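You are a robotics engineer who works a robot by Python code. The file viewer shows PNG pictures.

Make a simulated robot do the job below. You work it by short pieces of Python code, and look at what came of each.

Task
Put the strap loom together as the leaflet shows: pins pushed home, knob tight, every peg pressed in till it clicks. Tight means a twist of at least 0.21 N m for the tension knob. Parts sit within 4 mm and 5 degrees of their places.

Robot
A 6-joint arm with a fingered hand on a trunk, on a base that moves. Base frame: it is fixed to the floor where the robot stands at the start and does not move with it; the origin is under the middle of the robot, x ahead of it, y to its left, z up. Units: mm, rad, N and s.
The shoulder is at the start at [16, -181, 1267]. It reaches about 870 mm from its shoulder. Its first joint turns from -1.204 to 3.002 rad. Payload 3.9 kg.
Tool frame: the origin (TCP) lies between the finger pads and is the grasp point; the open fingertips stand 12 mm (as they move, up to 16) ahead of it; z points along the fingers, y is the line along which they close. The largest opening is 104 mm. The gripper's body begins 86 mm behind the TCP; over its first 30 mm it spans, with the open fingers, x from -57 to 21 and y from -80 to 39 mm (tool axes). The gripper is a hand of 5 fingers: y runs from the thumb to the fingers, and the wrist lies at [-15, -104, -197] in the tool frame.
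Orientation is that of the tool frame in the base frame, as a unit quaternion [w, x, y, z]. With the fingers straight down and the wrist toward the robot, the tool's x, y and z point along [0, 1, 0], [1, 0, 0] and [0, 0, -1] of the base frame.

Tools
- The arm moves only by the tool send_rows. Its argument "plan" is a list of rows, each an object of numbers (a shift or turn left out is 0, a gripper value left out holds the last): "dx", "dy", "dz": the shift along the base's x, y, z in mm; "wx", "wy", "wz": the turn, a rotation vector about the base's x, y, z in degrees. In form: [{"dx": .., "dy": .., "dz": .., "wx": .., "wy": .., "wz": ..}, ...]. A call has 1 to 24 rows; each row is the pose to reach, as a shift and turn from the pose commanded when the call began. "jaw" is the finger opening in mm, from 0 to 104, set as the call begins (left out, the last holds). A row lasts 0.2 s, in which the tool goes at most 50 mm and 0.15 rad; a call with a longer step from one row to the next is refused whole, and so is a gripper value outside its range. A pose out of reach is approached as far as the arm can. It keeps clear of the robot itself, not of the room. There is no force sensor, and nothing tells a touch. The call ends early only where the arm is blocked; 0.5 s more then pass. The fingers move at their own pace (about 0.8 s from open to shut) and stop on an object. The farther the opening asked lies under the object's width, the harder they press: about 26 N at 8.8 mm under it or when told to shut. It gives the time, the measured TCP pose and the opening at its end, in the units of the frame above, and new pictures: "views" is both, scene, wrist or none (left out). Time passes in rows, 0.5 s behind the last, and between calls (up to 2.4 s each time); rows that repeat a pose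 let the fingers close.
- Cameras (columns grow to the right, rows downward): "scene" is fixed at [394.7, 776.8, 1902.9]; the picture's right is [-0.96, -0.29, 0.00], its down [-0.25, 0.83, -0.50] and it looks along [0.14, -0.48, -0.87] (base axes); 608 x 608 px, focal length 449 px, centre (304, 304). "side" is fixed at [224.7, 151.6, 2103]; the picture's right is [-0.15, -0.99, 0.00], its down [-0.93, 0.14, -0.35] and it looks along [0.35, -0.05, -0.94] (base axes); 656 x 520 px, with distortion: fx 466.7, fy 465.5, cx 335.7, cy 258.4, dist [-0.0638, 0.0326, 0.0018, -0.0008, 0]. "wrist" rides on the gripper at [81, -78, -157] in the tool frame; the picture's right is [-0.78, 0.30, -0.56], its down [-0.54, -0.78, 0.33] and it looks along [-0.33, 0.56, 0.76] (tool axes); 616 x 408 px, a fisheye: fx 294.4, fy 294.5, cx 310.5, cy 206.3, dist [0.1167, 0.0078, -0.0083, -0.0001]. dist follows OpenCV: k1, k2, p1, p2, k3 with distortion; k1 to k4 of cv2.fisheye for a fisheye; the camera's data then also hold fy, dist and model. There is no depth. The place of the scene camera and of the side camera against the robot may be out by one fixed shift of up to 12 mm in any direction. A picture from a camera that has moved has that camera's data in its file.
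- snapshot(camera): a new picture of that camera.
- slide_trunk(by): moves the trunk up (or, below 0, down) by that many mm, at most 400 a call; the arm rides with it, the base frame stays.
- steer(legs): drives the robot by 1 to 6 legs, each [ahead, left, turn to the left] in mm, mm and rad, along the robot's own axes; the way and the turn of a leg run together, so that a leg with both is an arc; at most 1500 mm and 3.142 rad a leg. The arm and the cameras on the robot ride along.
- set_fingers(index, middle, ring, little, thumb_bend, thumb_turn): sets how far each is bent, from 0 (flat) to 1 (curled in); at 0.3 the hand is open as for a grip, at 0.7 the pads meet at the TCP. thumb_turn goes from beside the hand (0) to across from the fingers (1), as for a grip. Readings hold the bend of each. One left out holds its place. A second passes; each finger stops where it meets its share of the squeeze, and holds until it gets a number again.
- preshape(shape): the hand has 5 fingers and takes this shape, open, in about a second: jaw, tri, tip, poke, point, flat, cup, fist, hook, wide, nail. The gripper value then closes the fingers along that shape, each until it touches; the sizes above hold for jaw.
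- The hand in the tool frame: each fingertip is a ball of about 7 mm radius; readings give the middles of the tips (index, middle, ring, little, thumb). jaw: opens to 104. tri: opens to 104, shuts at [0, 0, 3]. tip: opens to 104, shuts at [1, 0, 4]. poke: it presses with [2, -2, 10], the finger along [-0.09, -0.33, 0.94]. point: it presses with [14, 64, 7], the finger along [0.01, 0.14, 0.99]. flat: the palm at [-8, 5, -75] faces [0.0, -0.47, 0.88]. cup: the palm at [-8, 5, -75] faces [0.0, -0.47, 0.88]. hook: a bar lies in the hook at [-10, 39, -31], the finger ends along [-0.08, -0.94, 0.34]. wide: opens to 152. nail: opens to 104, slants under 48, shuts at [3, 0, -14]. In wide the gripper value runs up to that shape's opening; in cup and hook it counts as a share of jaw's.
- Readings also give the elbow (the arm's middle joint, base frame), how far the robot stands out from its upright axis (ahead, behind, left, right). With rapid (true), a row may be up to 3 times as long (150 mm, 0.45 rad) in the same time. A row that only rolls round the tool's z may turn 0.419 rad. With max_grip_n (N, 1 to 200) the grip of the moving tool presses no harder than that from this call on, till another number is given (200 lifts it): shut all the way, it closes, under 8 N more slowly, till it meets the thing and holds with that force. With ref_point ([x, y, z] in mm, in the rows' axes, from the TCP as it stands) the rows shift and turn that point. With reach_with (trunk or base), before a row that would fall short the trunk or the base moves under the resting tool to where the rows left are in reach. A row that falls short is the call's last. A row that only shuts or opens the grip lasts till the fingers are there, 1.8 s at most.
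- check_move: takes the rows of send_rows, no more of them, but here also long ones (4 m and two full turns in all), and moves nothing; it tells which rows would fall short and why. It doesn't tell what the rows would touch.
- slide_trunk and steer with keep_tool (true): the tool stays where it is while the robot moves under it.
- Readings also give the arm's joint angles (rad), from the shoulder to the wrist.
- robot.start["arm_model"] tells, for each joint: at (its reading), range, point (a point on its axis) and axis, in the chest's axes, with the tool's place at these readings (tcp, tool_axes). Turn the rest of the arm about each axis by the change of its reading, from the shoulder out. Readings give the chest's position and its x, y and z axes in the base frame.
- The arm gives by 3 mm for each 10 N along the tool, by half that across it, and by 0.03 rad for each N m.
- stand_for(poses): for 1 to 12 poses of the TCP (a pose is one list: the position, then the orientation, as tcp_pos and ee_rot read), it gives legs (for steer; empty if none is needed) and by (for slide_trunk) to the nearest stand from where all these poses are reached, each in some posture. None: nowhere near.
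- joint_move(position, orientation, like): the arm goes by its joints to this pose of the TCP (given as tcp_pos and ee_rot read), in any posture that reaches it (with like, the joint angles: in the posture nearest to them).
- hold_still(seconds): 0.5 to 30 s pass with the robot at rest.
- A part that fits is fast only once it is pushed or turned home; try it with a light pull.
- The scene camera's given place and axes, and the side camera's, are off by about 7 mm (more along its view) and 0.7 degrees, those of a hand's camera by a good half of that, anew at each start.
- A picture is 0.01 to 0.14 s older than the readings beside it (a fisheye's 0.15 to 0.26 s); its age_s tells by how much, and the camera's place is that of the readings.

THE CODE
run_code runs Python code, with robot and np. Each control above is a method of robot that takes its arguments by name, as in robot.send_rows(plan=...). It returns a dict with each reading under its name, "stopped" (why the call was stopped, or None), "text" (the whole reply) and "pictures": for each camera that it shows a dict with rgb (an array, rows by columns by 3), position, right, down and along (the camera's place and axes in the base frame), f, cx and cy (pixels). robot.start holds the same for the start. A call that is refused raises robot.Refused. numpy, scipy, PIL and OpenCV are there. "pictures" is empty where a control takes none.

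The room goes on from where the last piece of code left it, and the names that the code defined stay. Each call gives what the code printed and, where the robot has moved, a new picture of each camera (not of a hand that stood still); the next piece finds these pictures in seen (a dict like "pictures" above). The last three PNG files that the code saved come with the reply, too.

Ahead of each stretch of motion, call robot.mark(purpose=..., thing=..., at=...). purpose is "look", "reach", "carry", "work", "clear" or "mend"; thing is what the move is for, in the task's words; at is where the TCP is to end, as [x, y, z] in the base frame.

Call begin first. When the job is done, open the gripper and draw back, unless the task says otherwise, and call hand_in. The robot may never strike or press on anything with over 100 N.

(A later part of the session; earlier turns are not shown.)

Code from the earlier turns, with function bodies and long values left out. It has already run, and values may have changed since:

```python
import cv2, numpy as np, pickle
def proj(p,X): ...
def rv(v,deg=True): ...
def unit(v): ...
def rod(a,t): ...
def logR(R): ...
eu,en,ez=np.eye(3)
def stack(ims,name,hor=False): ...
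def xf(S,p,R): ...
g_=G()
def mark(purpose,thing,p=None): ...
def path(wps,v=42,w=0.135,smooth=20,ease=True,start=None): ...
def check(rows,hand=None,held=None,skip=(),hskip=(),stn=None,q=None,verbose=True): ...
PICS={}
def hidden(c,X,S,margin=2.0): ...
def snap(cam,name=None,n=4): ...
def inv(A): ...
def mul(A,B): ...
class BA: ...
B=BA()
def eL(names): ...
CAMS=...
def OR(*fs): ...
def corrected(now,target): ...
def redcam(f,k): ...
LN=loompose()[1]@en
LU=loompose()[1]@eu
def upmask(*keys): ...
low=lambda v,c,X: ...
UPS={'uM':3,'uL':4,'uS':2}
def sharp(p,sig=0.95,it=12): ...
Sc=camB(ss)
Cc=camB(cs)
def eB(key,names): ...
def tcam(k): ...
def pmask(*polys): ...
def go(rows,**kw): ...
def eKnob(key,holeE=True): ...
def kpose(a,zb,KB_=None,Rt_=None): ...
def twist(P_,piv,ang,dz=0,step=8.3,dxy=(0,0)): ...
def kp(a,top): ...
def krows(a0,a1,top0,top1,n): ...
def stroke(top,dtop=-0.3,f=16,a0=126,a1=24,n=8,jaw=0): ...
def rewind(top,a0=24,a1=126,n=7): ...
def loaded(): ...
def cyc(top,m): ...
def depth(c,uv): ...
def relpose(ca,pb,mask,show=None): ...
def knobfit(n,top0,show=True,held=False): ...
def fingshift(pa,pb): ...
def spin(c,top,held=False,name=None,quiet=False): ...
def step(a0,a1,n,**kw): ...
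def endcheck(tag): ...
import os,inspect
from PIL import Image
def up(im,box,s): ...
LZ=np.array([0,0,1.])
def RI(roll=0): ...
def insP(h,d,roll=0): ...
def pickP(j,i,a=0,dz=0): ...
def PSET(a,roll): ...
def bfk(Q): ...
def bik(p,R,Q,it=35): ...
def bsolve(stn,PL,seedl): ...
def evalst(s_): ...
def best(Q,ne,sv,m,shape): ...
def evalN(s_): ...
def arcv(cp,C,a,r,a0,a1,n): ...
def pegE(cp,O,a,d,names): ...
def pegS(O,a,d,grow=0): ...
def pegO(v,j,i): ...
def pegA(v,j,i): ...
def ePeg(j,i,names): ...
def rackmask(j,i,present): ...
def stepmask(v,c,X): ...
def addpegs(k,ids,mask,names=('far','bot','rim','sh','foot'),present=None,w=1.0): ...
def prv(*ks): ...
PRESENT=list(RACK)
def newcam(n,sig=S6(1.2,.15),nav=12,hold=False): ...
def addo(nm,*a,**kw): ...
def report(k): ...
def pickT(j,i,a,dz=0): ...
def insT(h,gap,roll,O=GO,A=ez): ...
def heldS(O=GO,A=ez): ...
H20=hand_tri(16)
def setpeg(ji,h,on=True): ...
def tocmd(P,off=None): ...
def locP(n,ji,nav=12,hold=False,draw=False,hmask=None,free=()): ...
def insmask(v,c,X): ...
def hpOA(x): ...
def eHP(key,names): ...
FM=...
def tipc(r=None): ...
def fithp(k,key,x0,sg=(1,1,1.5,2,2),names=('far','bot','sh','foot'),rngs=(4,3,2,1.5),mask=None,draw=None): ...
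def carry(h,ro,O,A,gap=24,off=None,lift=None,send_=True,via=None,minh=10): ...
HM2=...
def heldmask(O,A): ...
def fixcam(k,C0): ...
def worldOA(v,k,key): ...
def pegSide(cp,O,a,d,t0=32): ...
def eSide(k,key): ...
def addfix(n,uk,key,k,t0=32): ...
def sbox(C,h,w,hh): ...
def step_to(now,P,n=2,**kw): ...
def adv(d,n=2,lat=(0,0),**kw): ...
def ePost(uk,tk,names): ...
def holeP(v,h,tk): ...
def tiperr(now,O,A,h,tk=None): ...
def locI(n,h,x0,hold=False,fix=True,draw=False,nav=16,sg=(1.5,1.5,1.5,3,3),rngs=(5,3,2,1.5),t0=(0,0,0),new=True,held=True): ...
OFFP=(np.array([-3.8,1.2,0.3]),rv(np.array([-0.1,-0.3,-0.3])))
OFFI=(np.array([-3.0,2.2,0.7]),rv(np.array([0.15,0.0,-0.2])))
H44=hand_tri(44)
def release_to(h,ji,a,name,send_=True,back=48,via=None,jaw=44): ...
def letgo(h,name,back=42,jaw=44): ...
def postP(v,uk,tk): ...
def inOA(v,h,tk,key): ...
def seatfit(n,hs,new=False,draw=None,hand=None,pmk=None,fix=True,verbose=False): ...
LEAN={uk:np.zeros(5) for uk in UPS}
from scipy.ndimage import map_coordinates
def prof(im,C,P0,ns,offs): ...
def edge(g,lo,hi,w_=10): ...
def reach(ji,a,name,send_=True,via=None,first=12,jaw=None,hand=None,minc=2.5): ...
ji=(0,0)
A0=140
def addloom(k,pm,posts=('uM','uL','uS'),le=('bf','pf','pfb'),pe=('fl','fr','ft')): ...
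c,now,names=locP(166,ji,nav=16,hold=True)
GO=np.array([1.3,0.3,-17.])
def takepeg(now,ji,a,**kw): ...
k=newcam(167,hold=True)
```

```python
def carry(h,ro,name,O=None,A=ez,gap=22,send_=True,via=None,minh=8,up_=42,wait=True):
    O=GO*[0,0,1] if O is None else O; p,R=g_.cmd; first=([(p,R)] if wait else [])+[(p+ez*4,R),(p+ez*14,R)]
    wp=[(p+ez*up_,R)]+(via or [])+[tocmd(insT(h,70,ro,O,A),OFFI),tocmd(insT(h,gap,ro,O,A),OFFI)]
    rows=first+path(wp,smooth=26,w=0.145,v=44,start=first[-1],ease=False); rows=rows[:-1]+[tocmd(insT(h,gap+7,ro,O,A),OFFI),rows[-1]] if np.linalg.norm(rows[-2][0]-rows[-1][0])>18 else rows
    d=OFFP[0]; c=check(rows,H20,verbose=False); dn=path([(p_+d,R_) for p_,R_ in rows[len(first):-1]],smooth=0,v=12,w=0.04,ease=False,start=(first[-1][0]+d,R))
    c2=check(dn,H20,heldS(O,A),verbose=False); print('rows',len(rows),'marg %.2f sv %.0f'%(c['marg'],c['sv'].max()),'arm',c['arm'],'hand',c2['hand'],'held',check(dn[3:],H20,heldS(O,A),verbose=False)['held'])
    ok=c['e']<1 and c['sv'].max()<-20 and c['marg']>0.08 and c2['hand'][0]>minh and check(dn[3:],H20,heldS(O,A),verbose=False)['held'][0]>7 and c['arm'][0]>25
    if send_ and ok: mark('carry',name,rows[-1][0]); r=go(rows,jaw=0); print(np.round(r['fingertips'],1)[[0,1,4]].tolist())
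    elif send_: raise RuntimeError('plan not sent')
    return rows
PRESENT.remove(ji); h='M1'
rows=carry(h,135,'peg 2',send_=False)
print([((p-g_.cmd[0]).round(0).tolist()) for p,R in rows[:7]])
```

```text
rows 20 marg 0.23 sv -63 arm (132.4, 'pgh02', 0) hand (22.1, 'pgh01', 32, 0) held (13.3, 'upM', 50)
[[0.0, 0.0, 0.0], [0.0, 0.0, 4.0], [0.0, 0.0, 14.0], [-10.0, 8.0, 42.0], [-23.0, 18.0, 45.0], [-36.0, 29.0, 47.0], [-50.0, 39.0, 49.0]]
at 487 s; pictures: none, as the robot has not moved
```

```python
srcC=inspect.getsource(carry).replace('(p+ez*4,R),(p+ez*14,R)','(p+ez*5,R),(p+ez*20,R)'); exec(srcC); 
rows=carry(h,135,'peg 2',up_=46)
src='''
def locI(n,h,x0,hold=True,fix=True,draw=False,nav=14,sg=(2,2,1.5,3,3),rngs=(6,4,3,2,1.5),t0=None,new=True):
    k=newcam(n,nav=nav,hold=hold) if new else 'w%d'%n; key='h%d'%n; O,A=hpOA(x0); uk='u'+h[0] if h!='B' else 'uS'; tk='t%d'%n
    B.par(tk,LEAN[uk] if t0 is None else np.r_[t0,np.zeros(5)][:5],[2.5,1,.2,.4,.3]); B.m[tk][:]=0
    pm=OR(pmask(HM2),heldmask(O,A),insmask); names=addloom(k,pm,posts=[q for q in UPS if q!=uk])
    names+=[addo(k+'T',CAMS[k],ePost(uk,tk,['fl','fr','ft']),OR(pm,low)),addo(k+'U',redcam(CAMS[k],k),ePost(uk,tk,['h*']),pm)]
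    if h=='B': names.append(addo(k+'B',CAMS[k],eB('BK',['tf','bf','vfl','vfr']),pm))
    B.solve(['d'+k,tk],only=names,rngs=(5,3,2,1.5),verbose=False); now=CAMS[k](B.v)['tcpc']
    best=None
    for dx,dy in((0,0),(2,0),(-2,0),(0,2),(0,-2)):
        B.par(key,x0,sg); B.v[key][3:]+=(dx,dy); addo(k+'H',tcam(k),eHP(key,('far','bot','sh','foot')),pmask(*FM)); B.solve([key],only=[k+'H'],rngs=rngs if dx==dy==0 else rngs[1:],verbose=False)
        r=[o for o in B.obs if o['name']==k+'H'][0]['r']; sc=(1/(1+(r/0.6)**2)).sum()
        if best is None or sc>best[0]+0.5: best=(sc,B.v[key].copy())
    B.v[key]=best[1]; B.solve([key],only=[k+'H'],rngs=(1.5,),verbose=False); O,A=hpOA(B.v[key]); print('hand camera alone: ',end=''); e=tiperr(now,O,A,h,tk)
    if fix:
        if new: snap('side','s%d'%n,n=10); snap('scene','c%d'%n,n=10)
        nf=[]; fr=[]; armS=g_.stn.arm(g_.q); hm_=lambda v,c,X:hidden(c,X,xf(np.vstack([H20,heldS(*hpOA(v[key]))]),*CAMS[k](v)['tcpc']),5)|hidden(c,X,armS,5)
        for pre,C0 in(('s',Sc),('c',Cc)):
            q=pre+str(n); cf=fixcam(q,C0); fr.append('o'+q); B.sg['o'+q][:]=0.15
            nf.append(addo(q+'T',cf,ePost(uk,tk,['fl','fr','ft','bt','elt','ert'] if pre=='s' else ['ft','bt','elt','ert','bl']),OR(hm_,low,insmask)))
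            nf.append(addo(q+'H',cf,eSide(k,key),OR(insmask,lambda v,c,X:hidden(c,X,xf(H20,*CAMS[k](v)['tcpc']),2)|hidden(c,X,armS,5)),w=0.3 if pre=='s' else 1))
        B.solve(fr+[key,tk,'d'+k],only=nf+names+[k+'H'],rngs=(2,1.5,1.5),verbose=False); O,A=hpOA(B.v[key]); now=CAMS[k](B.v)['tcpc']
    print(' '.join('%s:%d/%.2f'%(o['name'],len(o['r']),np.median(np.abs(o['r']))*0.6/o['w'] if len(o['r']) else -1) for o in B.obs if o['name'] in(k+'H',k+'T',k+'U','s%dH'%n,'c%dH'%n,k+'B')))
    LEAN[uk]=B.v[tk].copy(); print('in hand',B.v[key].round(2),'lean',B.v[tk].round(2),'off',(now[0]-g_.cmd[0]).round(2),'tips',np.round(g_.r['fingertips'],1)[[0,1,4],:2].tolist()); e=tiperr(now,O,A,h,tk)
    if draw:
        a=B.draw([k+'H'],(215,220,345,305),8)
        stack([a,B.draw(['s%dT'%n,'s%dH'%n],sbox(Sc,h,40,22),13),B.draw(['c%dT'%n,'c%dH'%n],sbox(Cc,h,40,14),13)] if fix else [a],'a.png')
    return now,O,A,e
'''
open('peg5.py','w').write(src); exec(src)
now,O,A,e=locI(168,h,np.r_[0,0,-17.3,0,0],draw=True)
```

```text
rows 20 marg 0.23 sv -63 arm (132.4, 'pgh02', 0) hand (22.6, 'pgh01', 91, 0) held (13.3, 'upM', 50)
t=492.0 tcp=[179.6 727.2 946.5] err=[0.1 1.2 0.4] [ 0.23 -0.19  0.19]deg open=10.8 q=[ 0.61  0.04  1.17  0.12 -0.63 -2.35] stop=None
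[[9.4, 14.8, 3.1], [-10.3, 11.2, 2.9], [-2.4, -10.9, 2.4]]
hand camera alone: tenon - hole u -3.69 z -0.87  shoulder gap 20.06  axis deg (u,z) [-0.54 -0.08]
w168T:42/0.09 w168U:18/0.10 w168H:30/0.42 s168H:4/1.43 c168H:29/0.27
in hand [  1.46   2.78 -19.39   0.08  -2.34] lean [-3.05 -0.27 -0.08 -0.08 -0.17] off [-3.42  2.28  0.87] tips [[9.5, 15.1], [-9.2, 9.9], [-0.6, -10.7]]
tenon - hole u 2.09 z 0.53  shoulder gap 22.41  axis deg (u,z) [1.61 0.68]
at 492 s; pictures: scene, wrist, side, a.png
```

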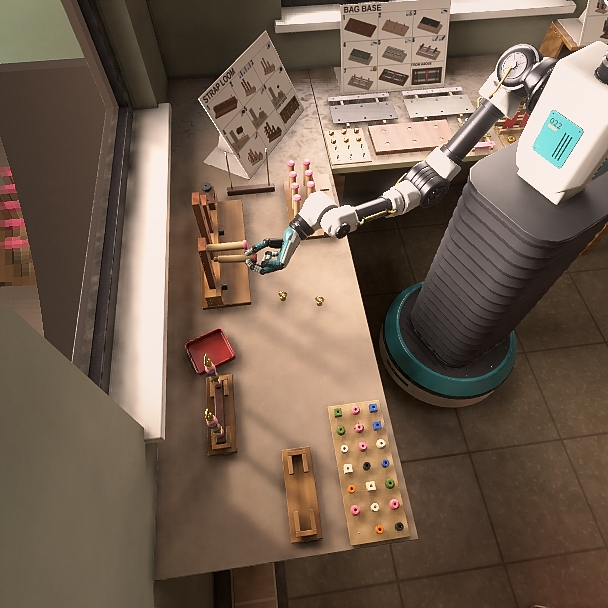

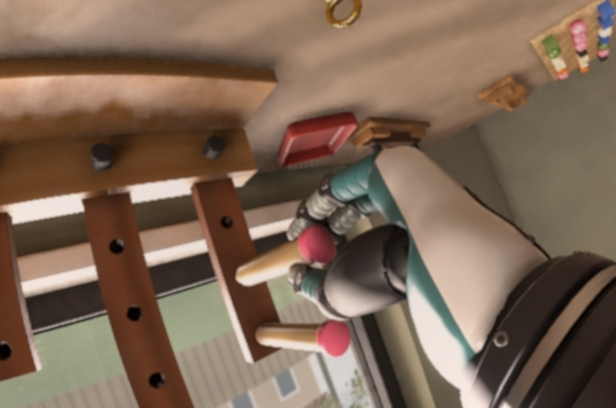

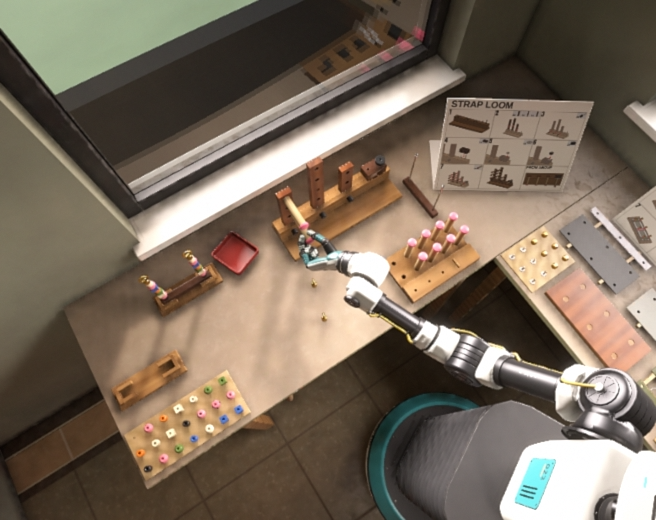

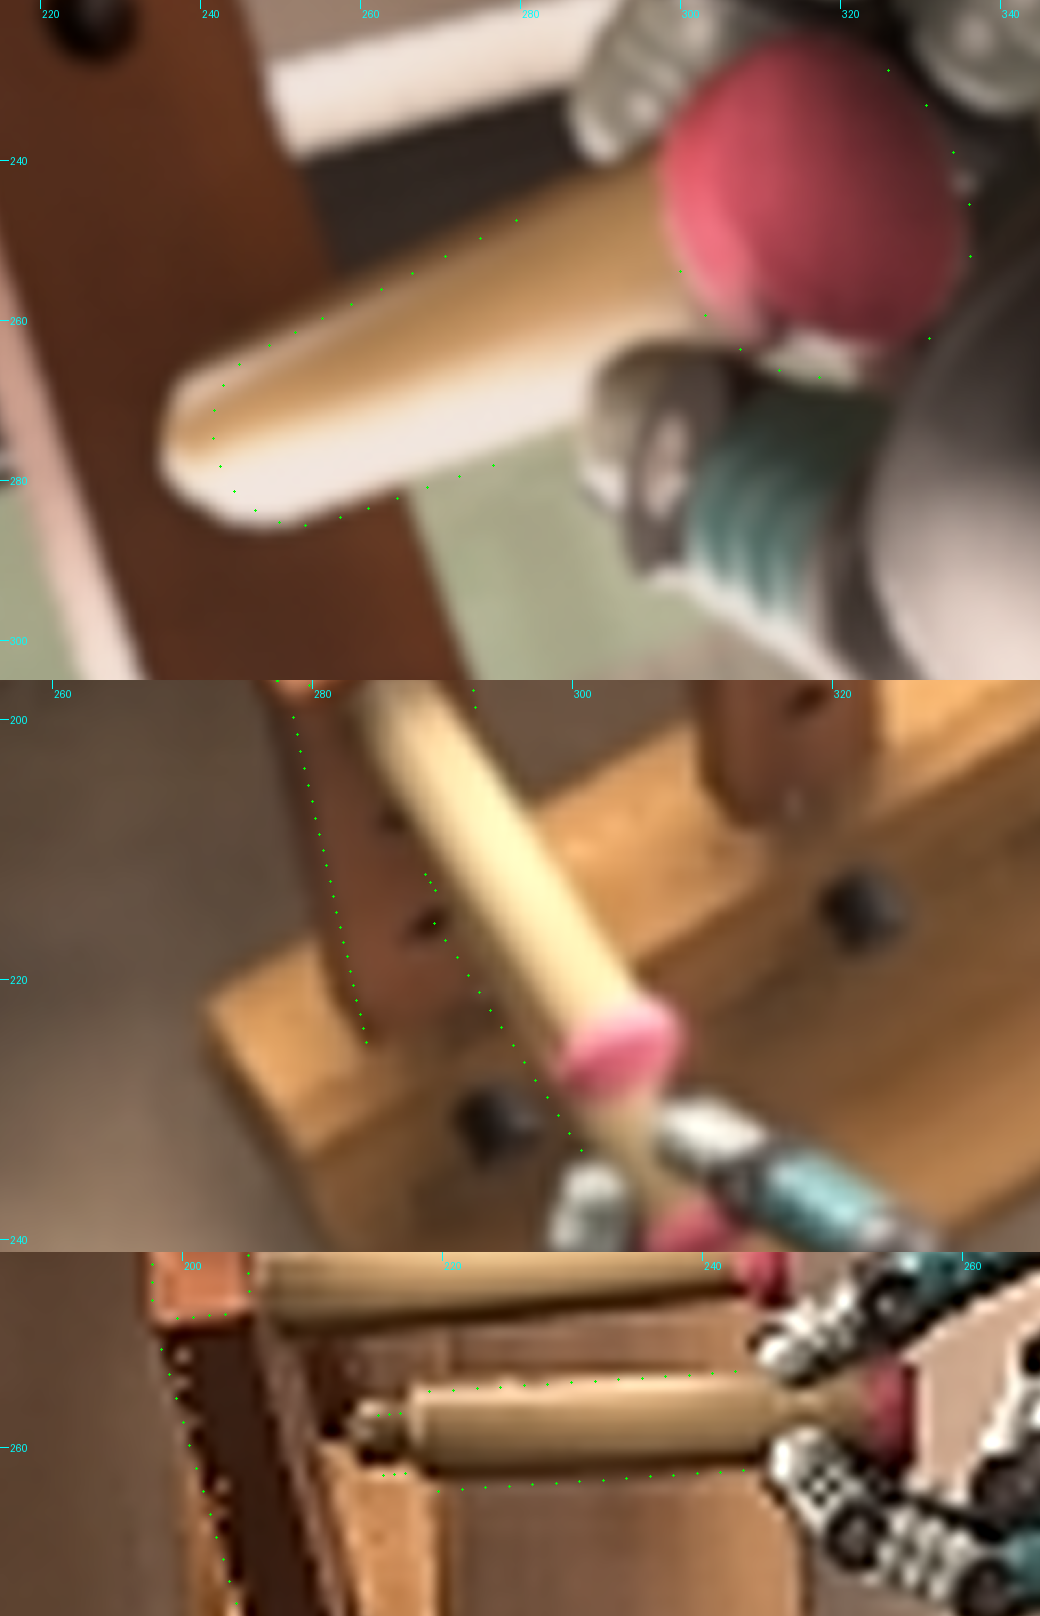

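```python
src='''
def coarse(k,z0=-17.3):
    c=tcam(k)(B.v); im=PICS[k]['rgb'].astype(np.float32); d=B.v['pg']; cp=c['position']
    pk=np.clip((im[...,0]-im[...,1])/(im[...,0]+25)*1.0+(im[...,2]-im[...,1])/(im[...,0]+25)*2,0,0.4); pk=cv2.GaussianBlur(pk,(0,0),0.8)
    sm=lambda I,uv:map_coordinates(I,[uv[:,1],uv[:,0]],order=1,mode='nearest')
    best=(-9,)
    for x in np.arange(-9,9.1,1):
        for y in np.arange(-7,9.1,1):
            O=np.array([x,y,z0]); X=np.vstack([arcv(cp,O,ez,d[0],95,265,12)[0],arcv(cp,O+ez*d[1],ez,d[0],-85,85,12)[0]]); uv=proj(c,X); m=uv.mean(0); e=uv-m; e/=np.linalg.norm(e,axis=1)[:,None]
            s=(sm(pk,uv-2*e)-sm(pk,uv+2*e)).mean()
            if s>best[0]: best=(s,O)
    O=best[1]; g=cv2.GaussianBlur(np.sqrt(im[...,1]),(0,0),0.8); best=(-9,)
    for x in np.arange(-13,13.1,1):
        for y in np.arange(-13,13.1,1):
            A=unit(np.array([x,y,z0+d[3]])-O); uv=proj(c,arcv(cp,O+A*d[3],A,d[2],-100,100,15)[0]); m=proj(c,(O+A*d[3])[None])[0]; e=uv-m; e/=np.linalg.norm(e,axis=1)[:,None]
            s=np.sqrt(np.clip(sm(g,uv-1.3*e)-sm(g,uv+1.3*e),0,None)).mean()
            if s>best[0]: best=(s,A)
    A=best[1]; return np.r_[O,np.degrees(np.arctan(A[:2]/A[2]))]
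'''
exec(src); open('peg6.py','w').write(src)
s5=open('peg5.py').read().replace("key='h%d'%n; O,A=hpOA(x0);","key='h%d'%n; x0=coarse(k,x0[2]); O,A=hpOA(x0);").replace("((0,0),(2,0),(-2,0),(0,2),(0,-2))","((0,0),)").replace("rngs=(6,4,3,2,1.5)","rngs=(2.5,2,1.5)").replace("sg=(2,2,1.5,3,3)","sg=(3,3,1.0,4,4)")
open('peg5.py','w').write(s5); exec(s5)
for n in(156,157,160,162,168): print(n,coarse('w%d'%n,-16.3 if n<165 else -17.3).round(1))
FM=[[(283,236),(290,215),(305,190),(335,160),(380,142),(420,142),(616,262),(616,408),(460,408),(405,310),(330,328),(282,292),(281,268),(293,260),(305,262),(322,270),(332,262),(340,250),(335,222),(312,220),(296,236),(293,250),(284,252)]]
now,O,A,e=locI(168,h,np.r_[0,0,-17.5,0,0],draw=True,new=False)
```

```text
156 [ -2.   -1.  -16.3  -0.6  -1.2]
157 [ -3.   -1.  -16.3   0.   -1.2]
160 [ -5.    0.  -16.3   0.   -1.2]
162 [ -5.    0.  -16.3   0.   -0.6]
168 [  1.    5.  -17.3   2.9  -5.2]
hand camera alone: tenon - hole u 6.75 z -1.27  shoulder gap 21.13  axis deg (u,z) [4.65 0.36]
w168T:42/0.08 w168U:16/0.08 w168H:27/0.15 s168H:9/0.64 c168H:34/0.14
in hand [  1.68   4.19 -18.14   2.41  -4.18] lean [-3.03 -0.3  -0.09 -0.08 -0.17] off [-3.47  2.32  0.81] tips [[9.5, 15.1], [-9.2, 9.9], [-0.6, -10.7]]
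tenon - hole u 6.82 z -1.30  shoulder gap 21.42  axis deg (u,z) [4.57 0.37]
at 492 s; pictures: a.png
```

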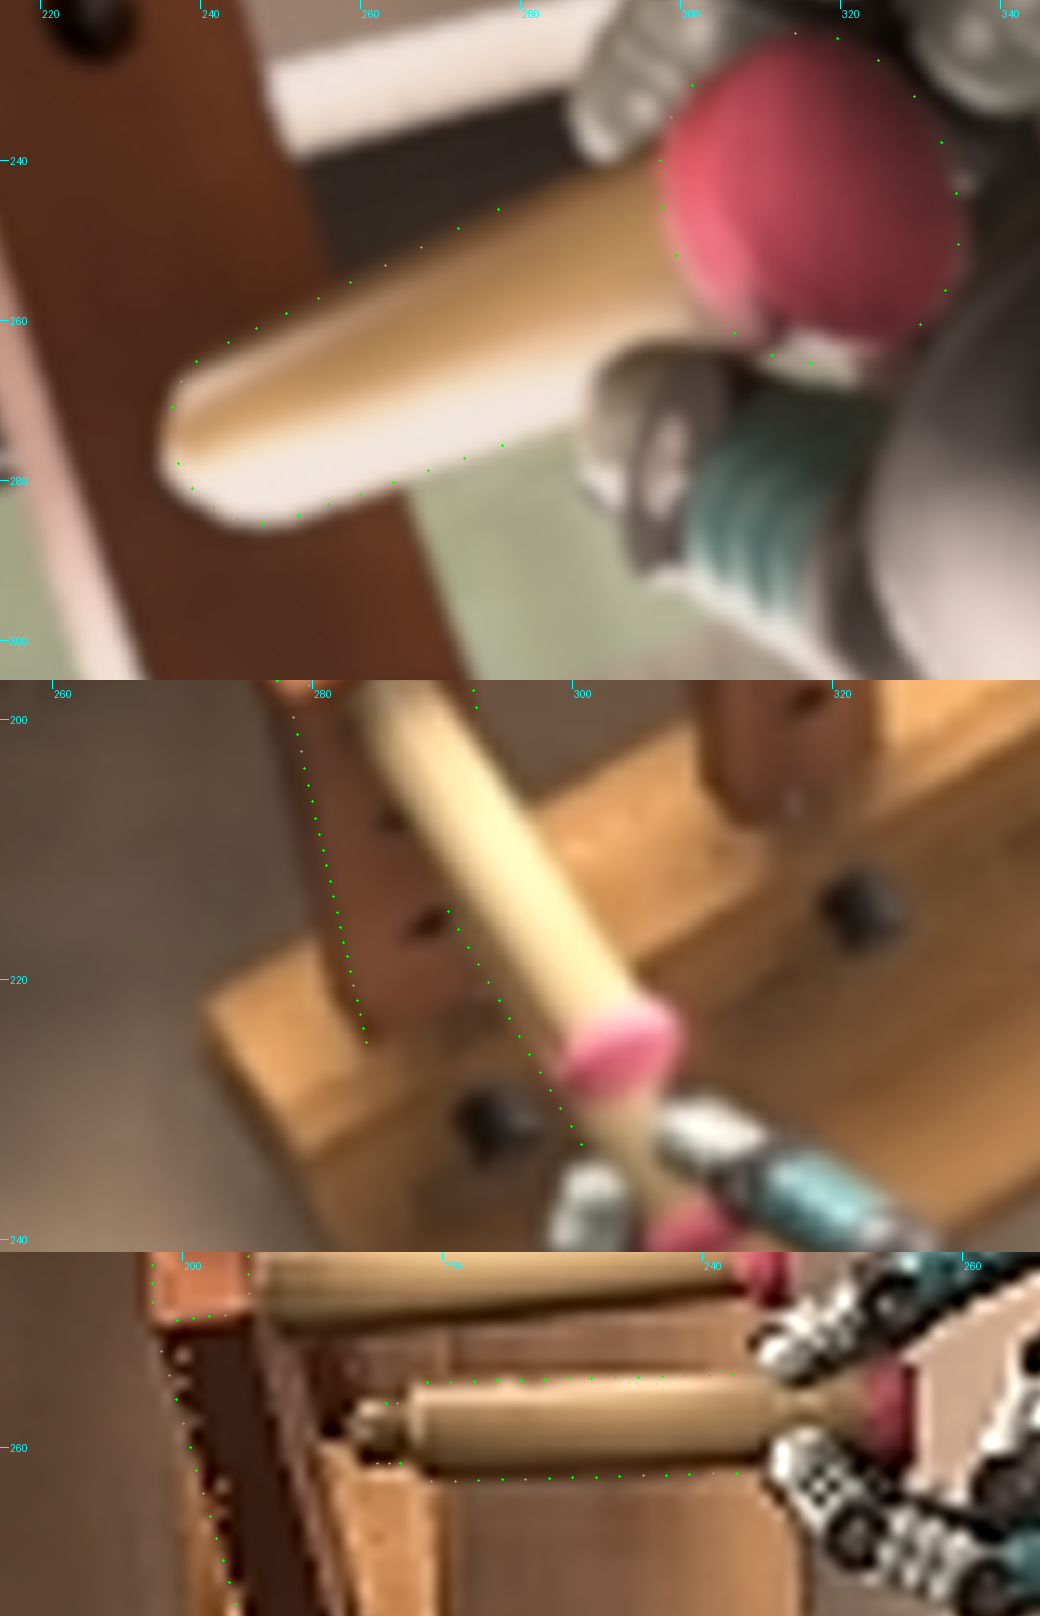

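```python
def aimT(h,gap,now,O,A,tk,dip=1.0,du=0,dz=0):
    """turn the hand the least so that the peg lies along the hole, its tenon on the hole's axis"""
    H,Nn=holeP(B.v,h,tk); a=now[1]@A; want=rod(LU,-np.radians(dip))@LN; w=np.cross(a,want); R=rv(unit(w)*np.arcsin(np.linalg.norm(w)),False)@now[1]
    tip=H-LN*(gap-10)+LU*du+LZ*dz; return tip-want*(10+B.v['pg'][3])-R@O,R
T=aimT(h,14.3,now,O,A,'t168'); print((T[0]-now[0]).round(1),np.degrees(logR(T[1]@now[1].T)).round(1)); check([corrected(now,T)],H20)
step_to(now,T,n=3)
now,O,A,e=locI(169,h,B.v['h168'],draw=True)
```

```text
[0.3 7.  5.1] [-2.3  0.1  4.6]
rows=1 ikerr=0.0 marg=0.49 sv=-72..-72 dq=0.19 arm=(155.7, 'ihM2', 0) hand=(21.5, 'ihM2', 32, 0) held=(1000000000.0,) qend=[ 0.64  0.09  1.17  0.31 -0.72 -2.48]
t=493.4 tcp=[178.7 734.5 952. ] err=[-1.3  1.2  0.8] [0.11 0.05 0.28]deg open=10.8 q=[ 0.64  0.08  1.17  0.3  -0.72 -2.48] stop=None
hand camera alone: tenon - hole u -1.81 z -1.60  shoulder gap 14.23  axis deg (u,z) [-1.25 -2.6 ]
w169T:44/0.06 w169U:16/0.10 w169H:30/0.20 s169H:15/1.00 c169H:34/0.11
in hand [  2.78   3.39 -18.16   1.91  -2.84] lean [-3.09 -0.29 -0.09 -0.06 -0.14] off [-3.94  1.64  0.4 ] tips [[7.0, 15.7], [-10.8, 8.6], [1.1, -10.4]]
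tenon - hole u -1.57 z -1.66  shoulder gap 14.67  axis deg (u,z) [-1.35 -2.57]
at 494 s; pictures: scene, wrist, side, a.png
```

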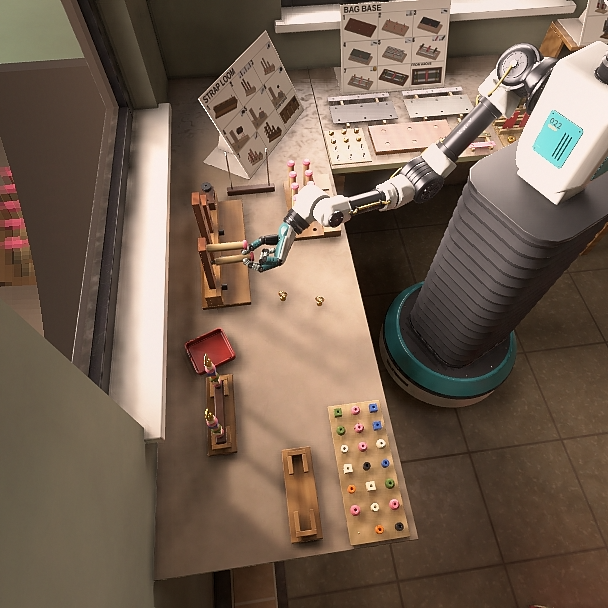

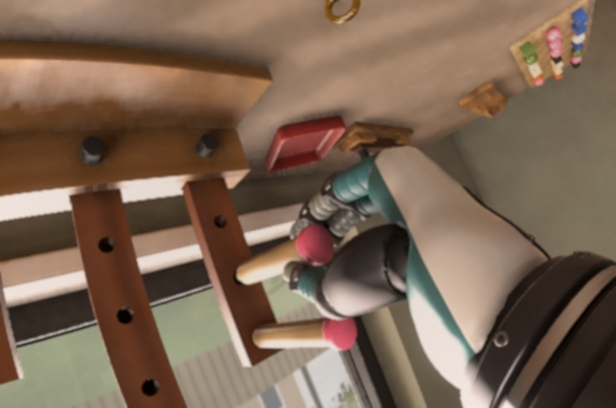

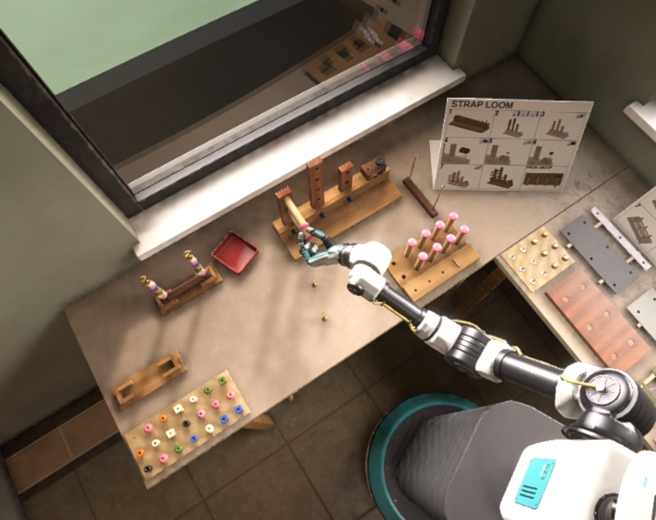

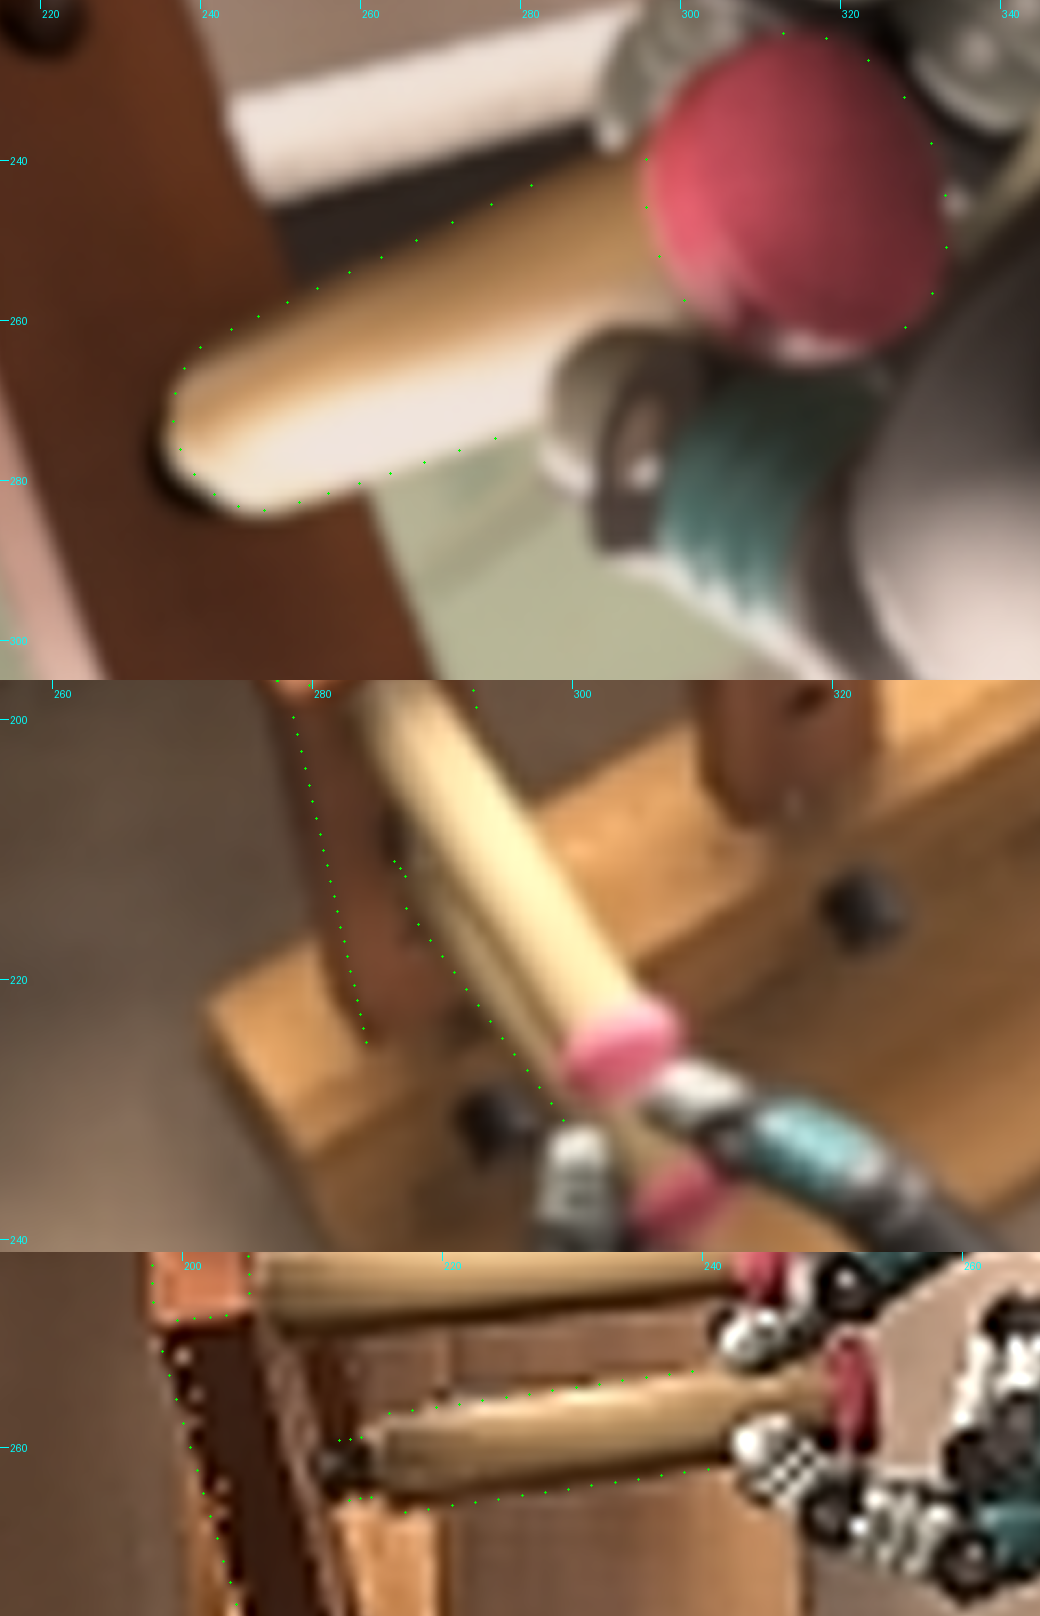

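```python
def enter(h,now,O,A,tk,gap0,depth=8.0,dip=1.0):
    T0=corrected(now,aimT(h,max(13.5,gap0-1),now,O,A,tk,dip)); T1=corrected(now,aimT(h,depth,now,O,A,tk,dip))
    rows=[T0,((T0[0]+T1[0])/2,T1[1]),T1]; print('move',((T1[0]-g_.cmd[0])@np.array([LU,LN,LZ]).T).round(1)); return go(rows)
mark('work','peg 2',g_.cmd[0]+LN*24)
enter(h,now,O,A,'t169',e[1],depth=4.5)
now,O,A,e=locI(170,h,B.v['h169'],draw=True,t0=(3,0,0))
```

```text
move [-0.6 10.   0.7]
t=494.9 tcp=[178.3 744.9 950.8] err=[-1.1  1.5 -1.1] [0.04 0.07 0.25]deg open=10.9 q=[ 0.68  0.08  1.11  0.27 -0.67 -2.46] stop=None
hand camera alone: tenon - hole u -0.45 z -0.03  shoulder gap 8.99  axis deg (u,z) [-0.01 -0.1 ]
w170T:43/0.06 w170U:16/0.17 w170H:31/0.19 s170H:14/1.08 c170H:34/0.10
in hand [  2.07   3.43 -18.39   2.06  -3.14] lean [ 3.7  -0.22 -0.07 -0.04 -0.21] off [-3.64  1.17 -0.07] tips [[7.9, 15.6], [-10.8, 8.6], [-0.4, -11.0]]
tenon - hole u 0.17 z -0.15  shoulder gap 9.54  axis deg (u,z) [0.18 0.09]
at 495 s; pictures: scene, wrist, side, a.png
```

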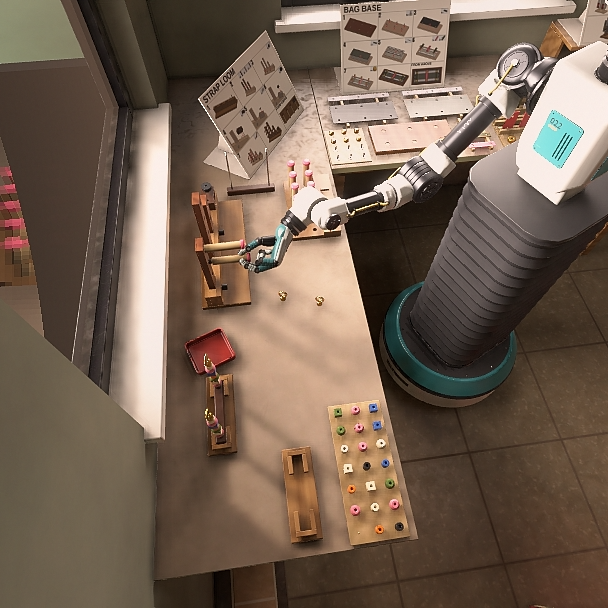

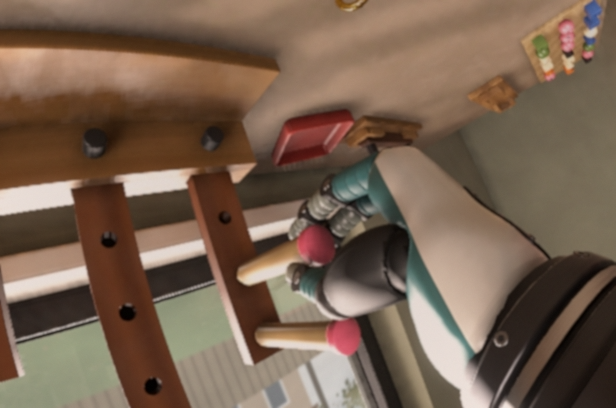

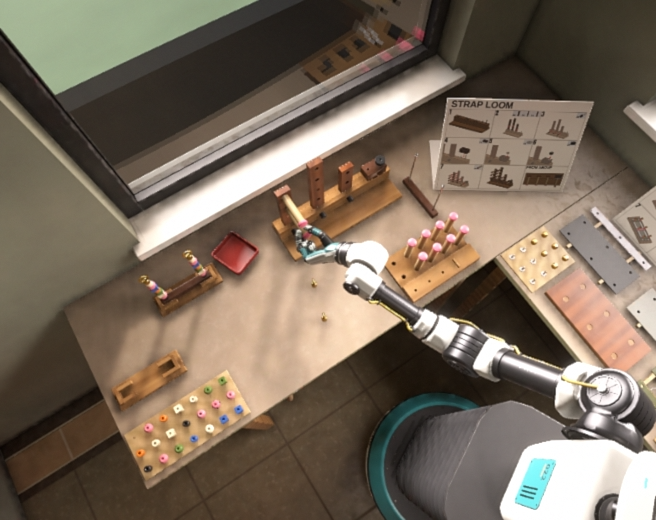

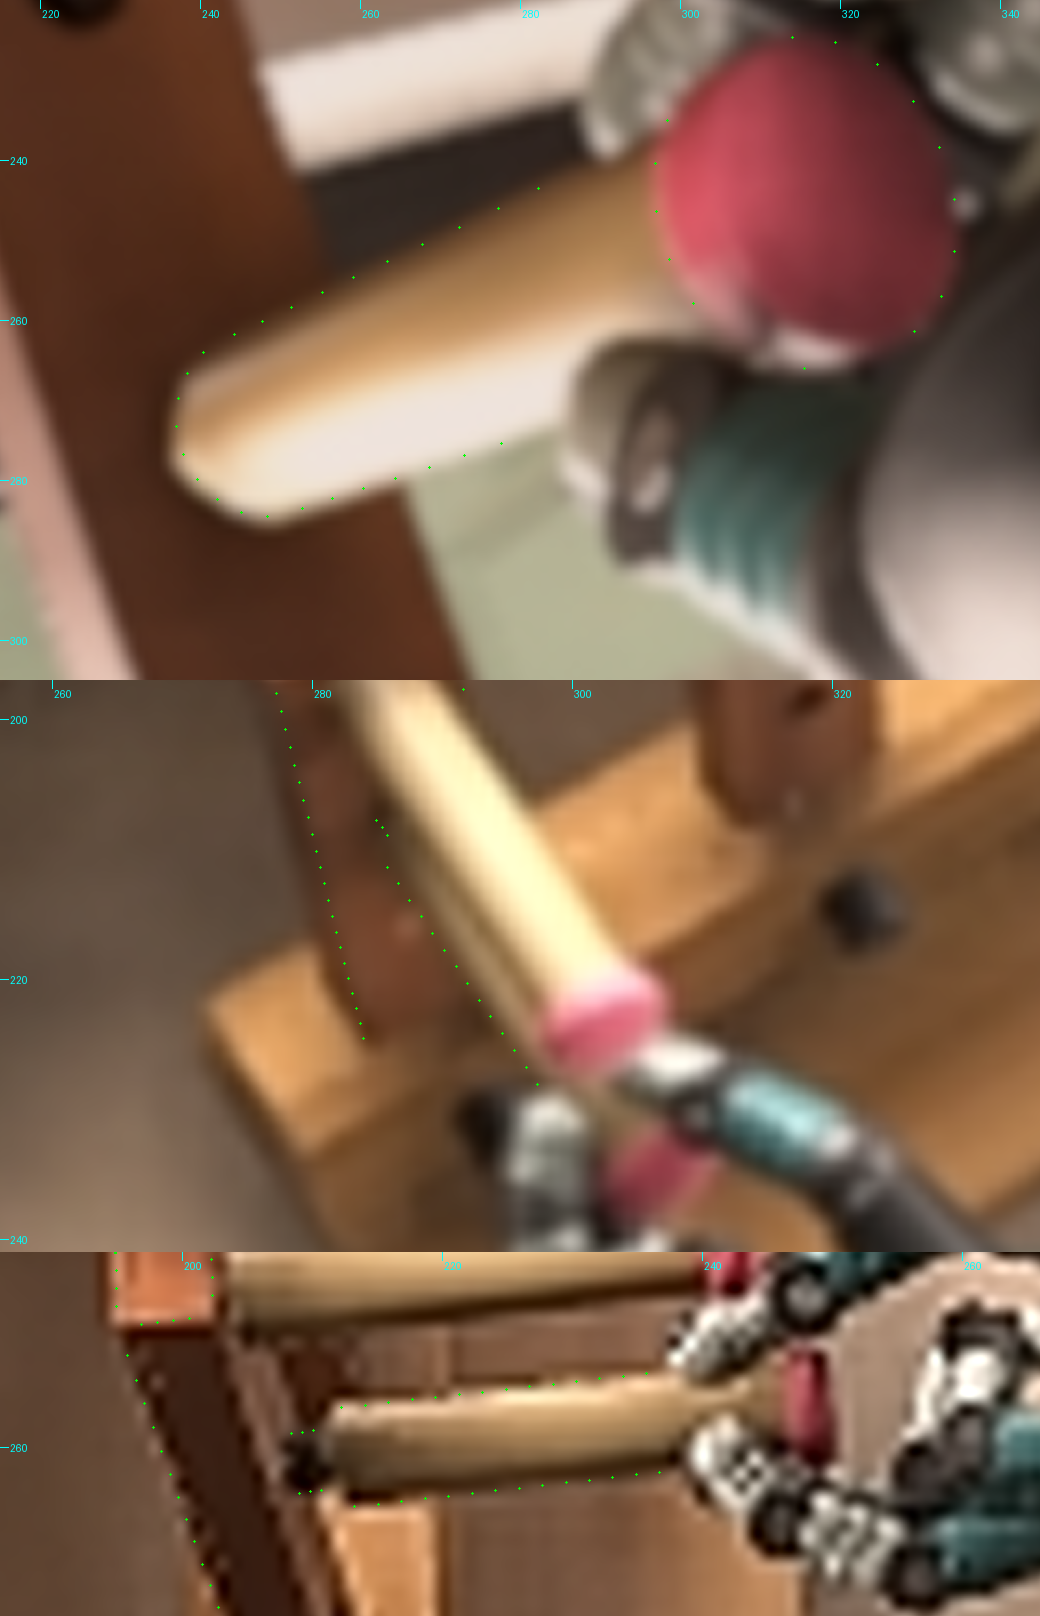

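```python
def press(d,lat=(0.5,1.2),n=5):
    p,R=g_.cmd; l=LU*lat[0]+LZ*lat[1]
    return go([(p+(LN*d+l)*(i+1)/n,R) for i in range(n)])
press(17.5)
now,O,A,e=locI(171,h,B.v['h170'],draw=True,t0=(4,0,0))
```

```text
t=496.7 tcp=[177.4 754.9 950.8] err=[-2.2 -5.9 -2.3] [-0.02  0.08  0.4 ]deg open=11.4 q=[ 0.73  0.09  1.01  0.31 -0.64 -2.5 ] stop=None
hand camera alone: tenon - hole u -0.84 z -0.08  shoulder gap -1.27  axis deg (u,z) [-0.   -0.25]
w171T:43/0.07 w171U:16/0.07 w171H:29/0.18 s171H:14/1.35 c171H:31/0.12
in hand [  1.86   3.32 -19.24   2.09  -3.01] lean [ 4.14 -0.09 -0.05 -0.07 -0.18] off [-4.02 -5.27 -1.24] tips [[8.0, 15.4], [-10.8, 8.6], [-2.2, -11.6]]
tenon - hole u -0.28 z -0.12  shoulder gap -0.37  axis deg (u,z) [-0.05 -0.04]
at 497 s; pictures: scene, wrist, side, a.png
```

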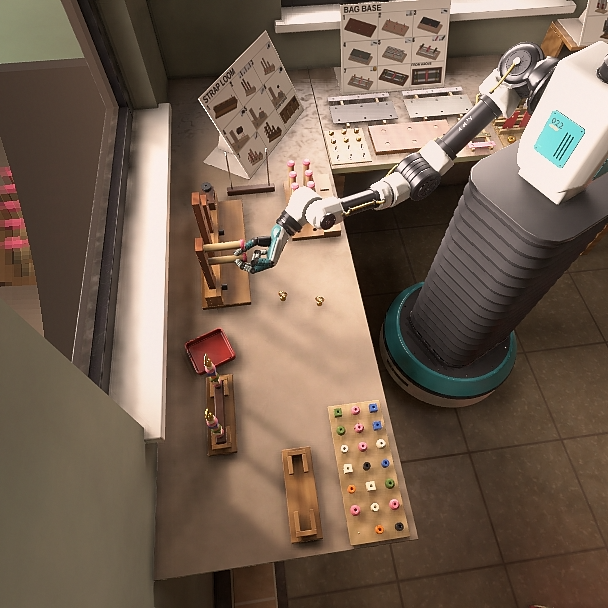

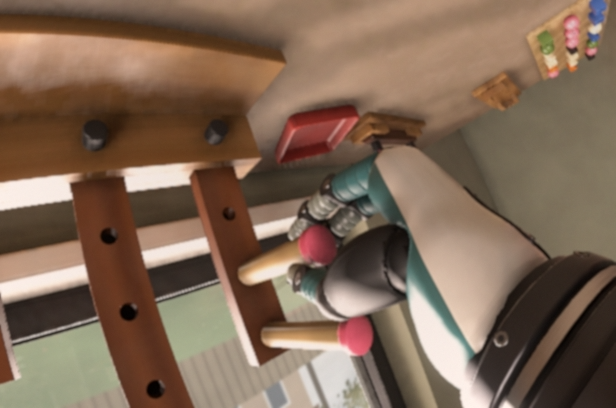

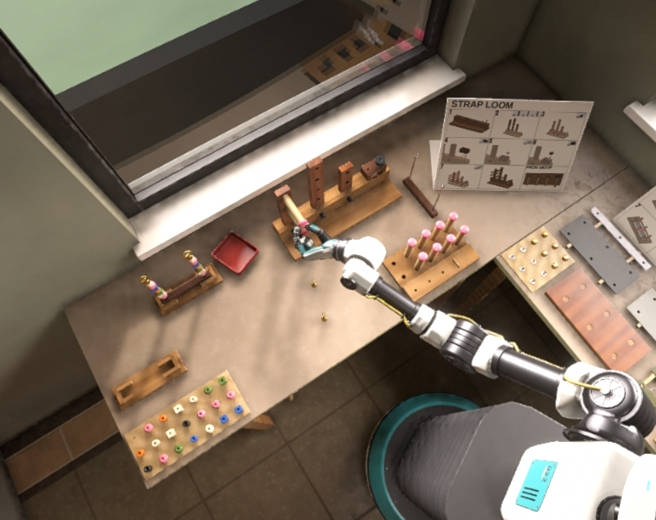

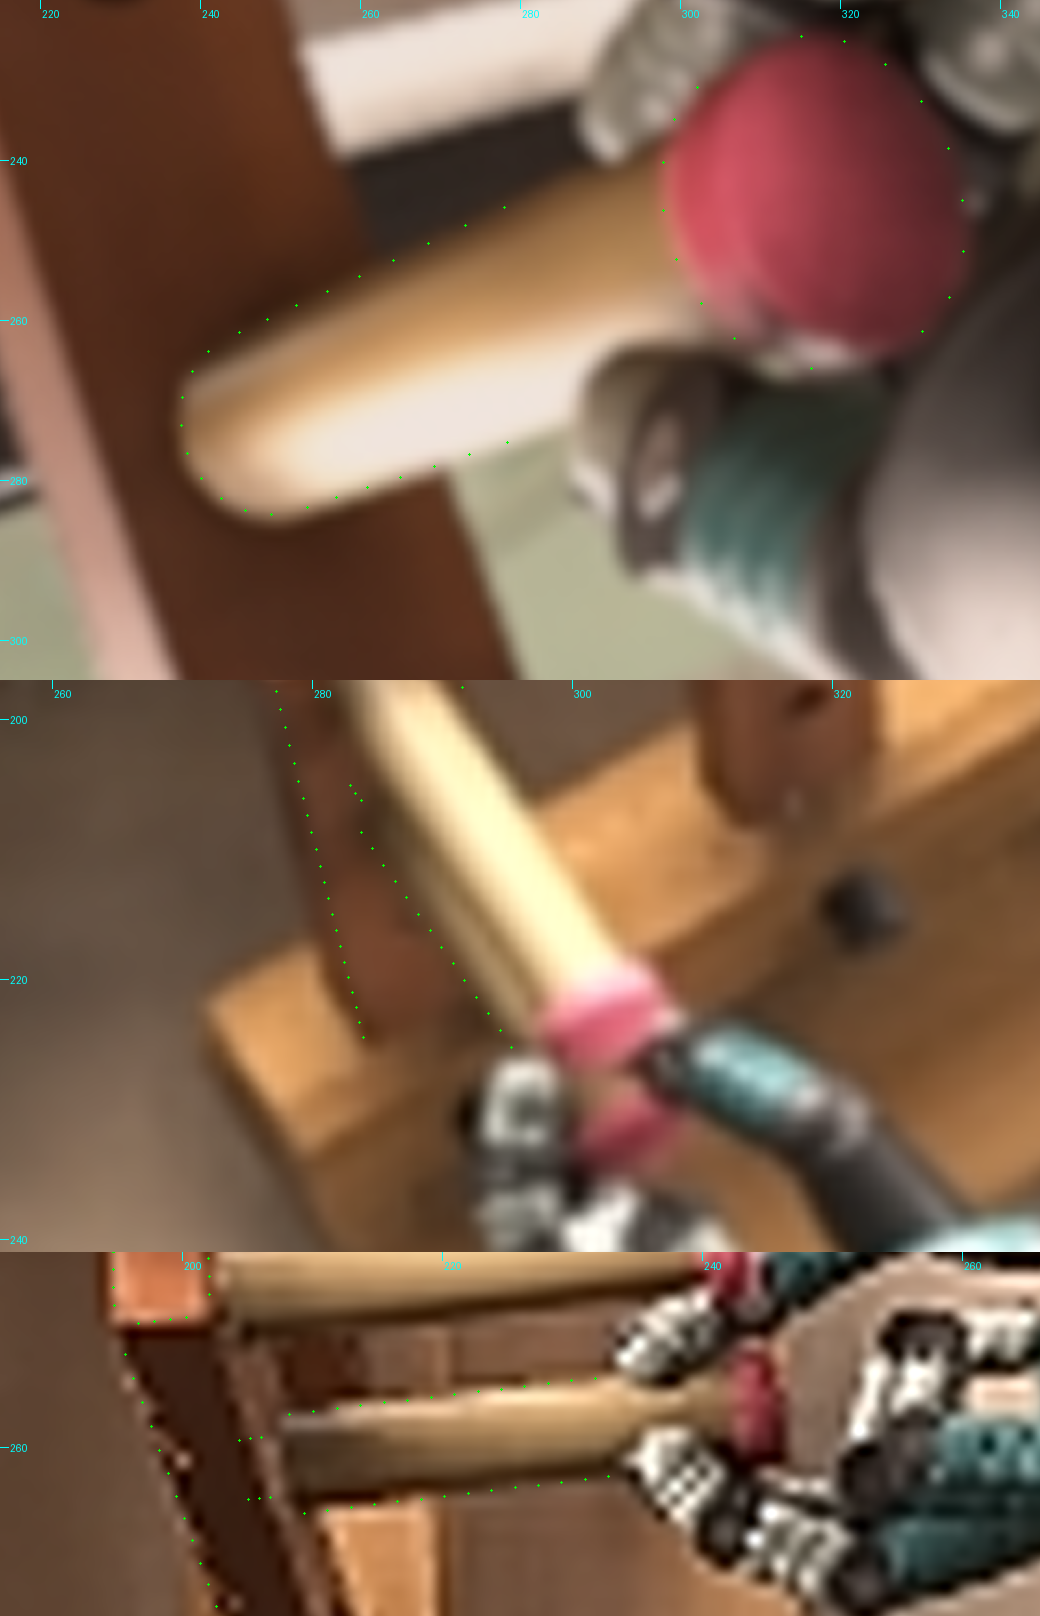

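```python
FREE=np.array([-3.5,1.8,0.5])
def pull(h,now,tk,force=8,free=None,fwd=-3.1,n=3):
    free=FREE if free is None else free; p,R=g_.cmd
    if h=='B': P=now
    else:
        v=dict(B.v); uk='u'+h[0]; v['tmp']=B.v[tk].copy(); v['tmp'][0]=fwd; P=mul(mul(postP(v,uk,'tmp'),inv(postP(v,uk,tk))),now)
    T=(P[0]-free-LN*force*0.3,P[1]@now[1].T@R); print('pull by',((T[0]-p)@np.array([LU,LN,LZ]).T).round(1))
    return go(path([T],v=np.linalg.norm(T[0]-p)/n+1e-3,smooth=0,ease=False))
pull(h,now,'t171')
now,O,A,e=locI(172,h,B.v['h171'],draw=True,t0=(-3,0,0))
```

```text
pull by [ -0.6 -14.1  -4.9]
t=499.1 tcp=[176.8 747.8 947.9] err=[-2.4  1.1 -0.3] [-0.24  0.05 -0.01]deg open=1.9 q=[ 0.68  0.08  1.08  0.28 -0.62 -2.48] stop=None
hand camera alone: tenon - hole u 2.70 z -0.44  shoulder gap 3.67  axis deg (u,z) [0.12 3.88]
w172T:43/0.10 w172U:16/0.17 w172H:25/0.30 s172H:6/0.99 c172H:28/0.60
in hand [ 11.82   1.28 -20.36  -0.75  -5.03] lean [-0.93  2.6  -0.08  0.28  0.19] off [-5.53  0.98 -0.07] tips [[8.1, 4.6], [-9.8, -5.1], [1.4, 9.0]]
tenon - hole u 3.47 z -0.37  shoulder gap 5.04  axis deg (u,z) [-0.36  3.83]
at 500 s; pictures: scene, wrist, side, a.png
```

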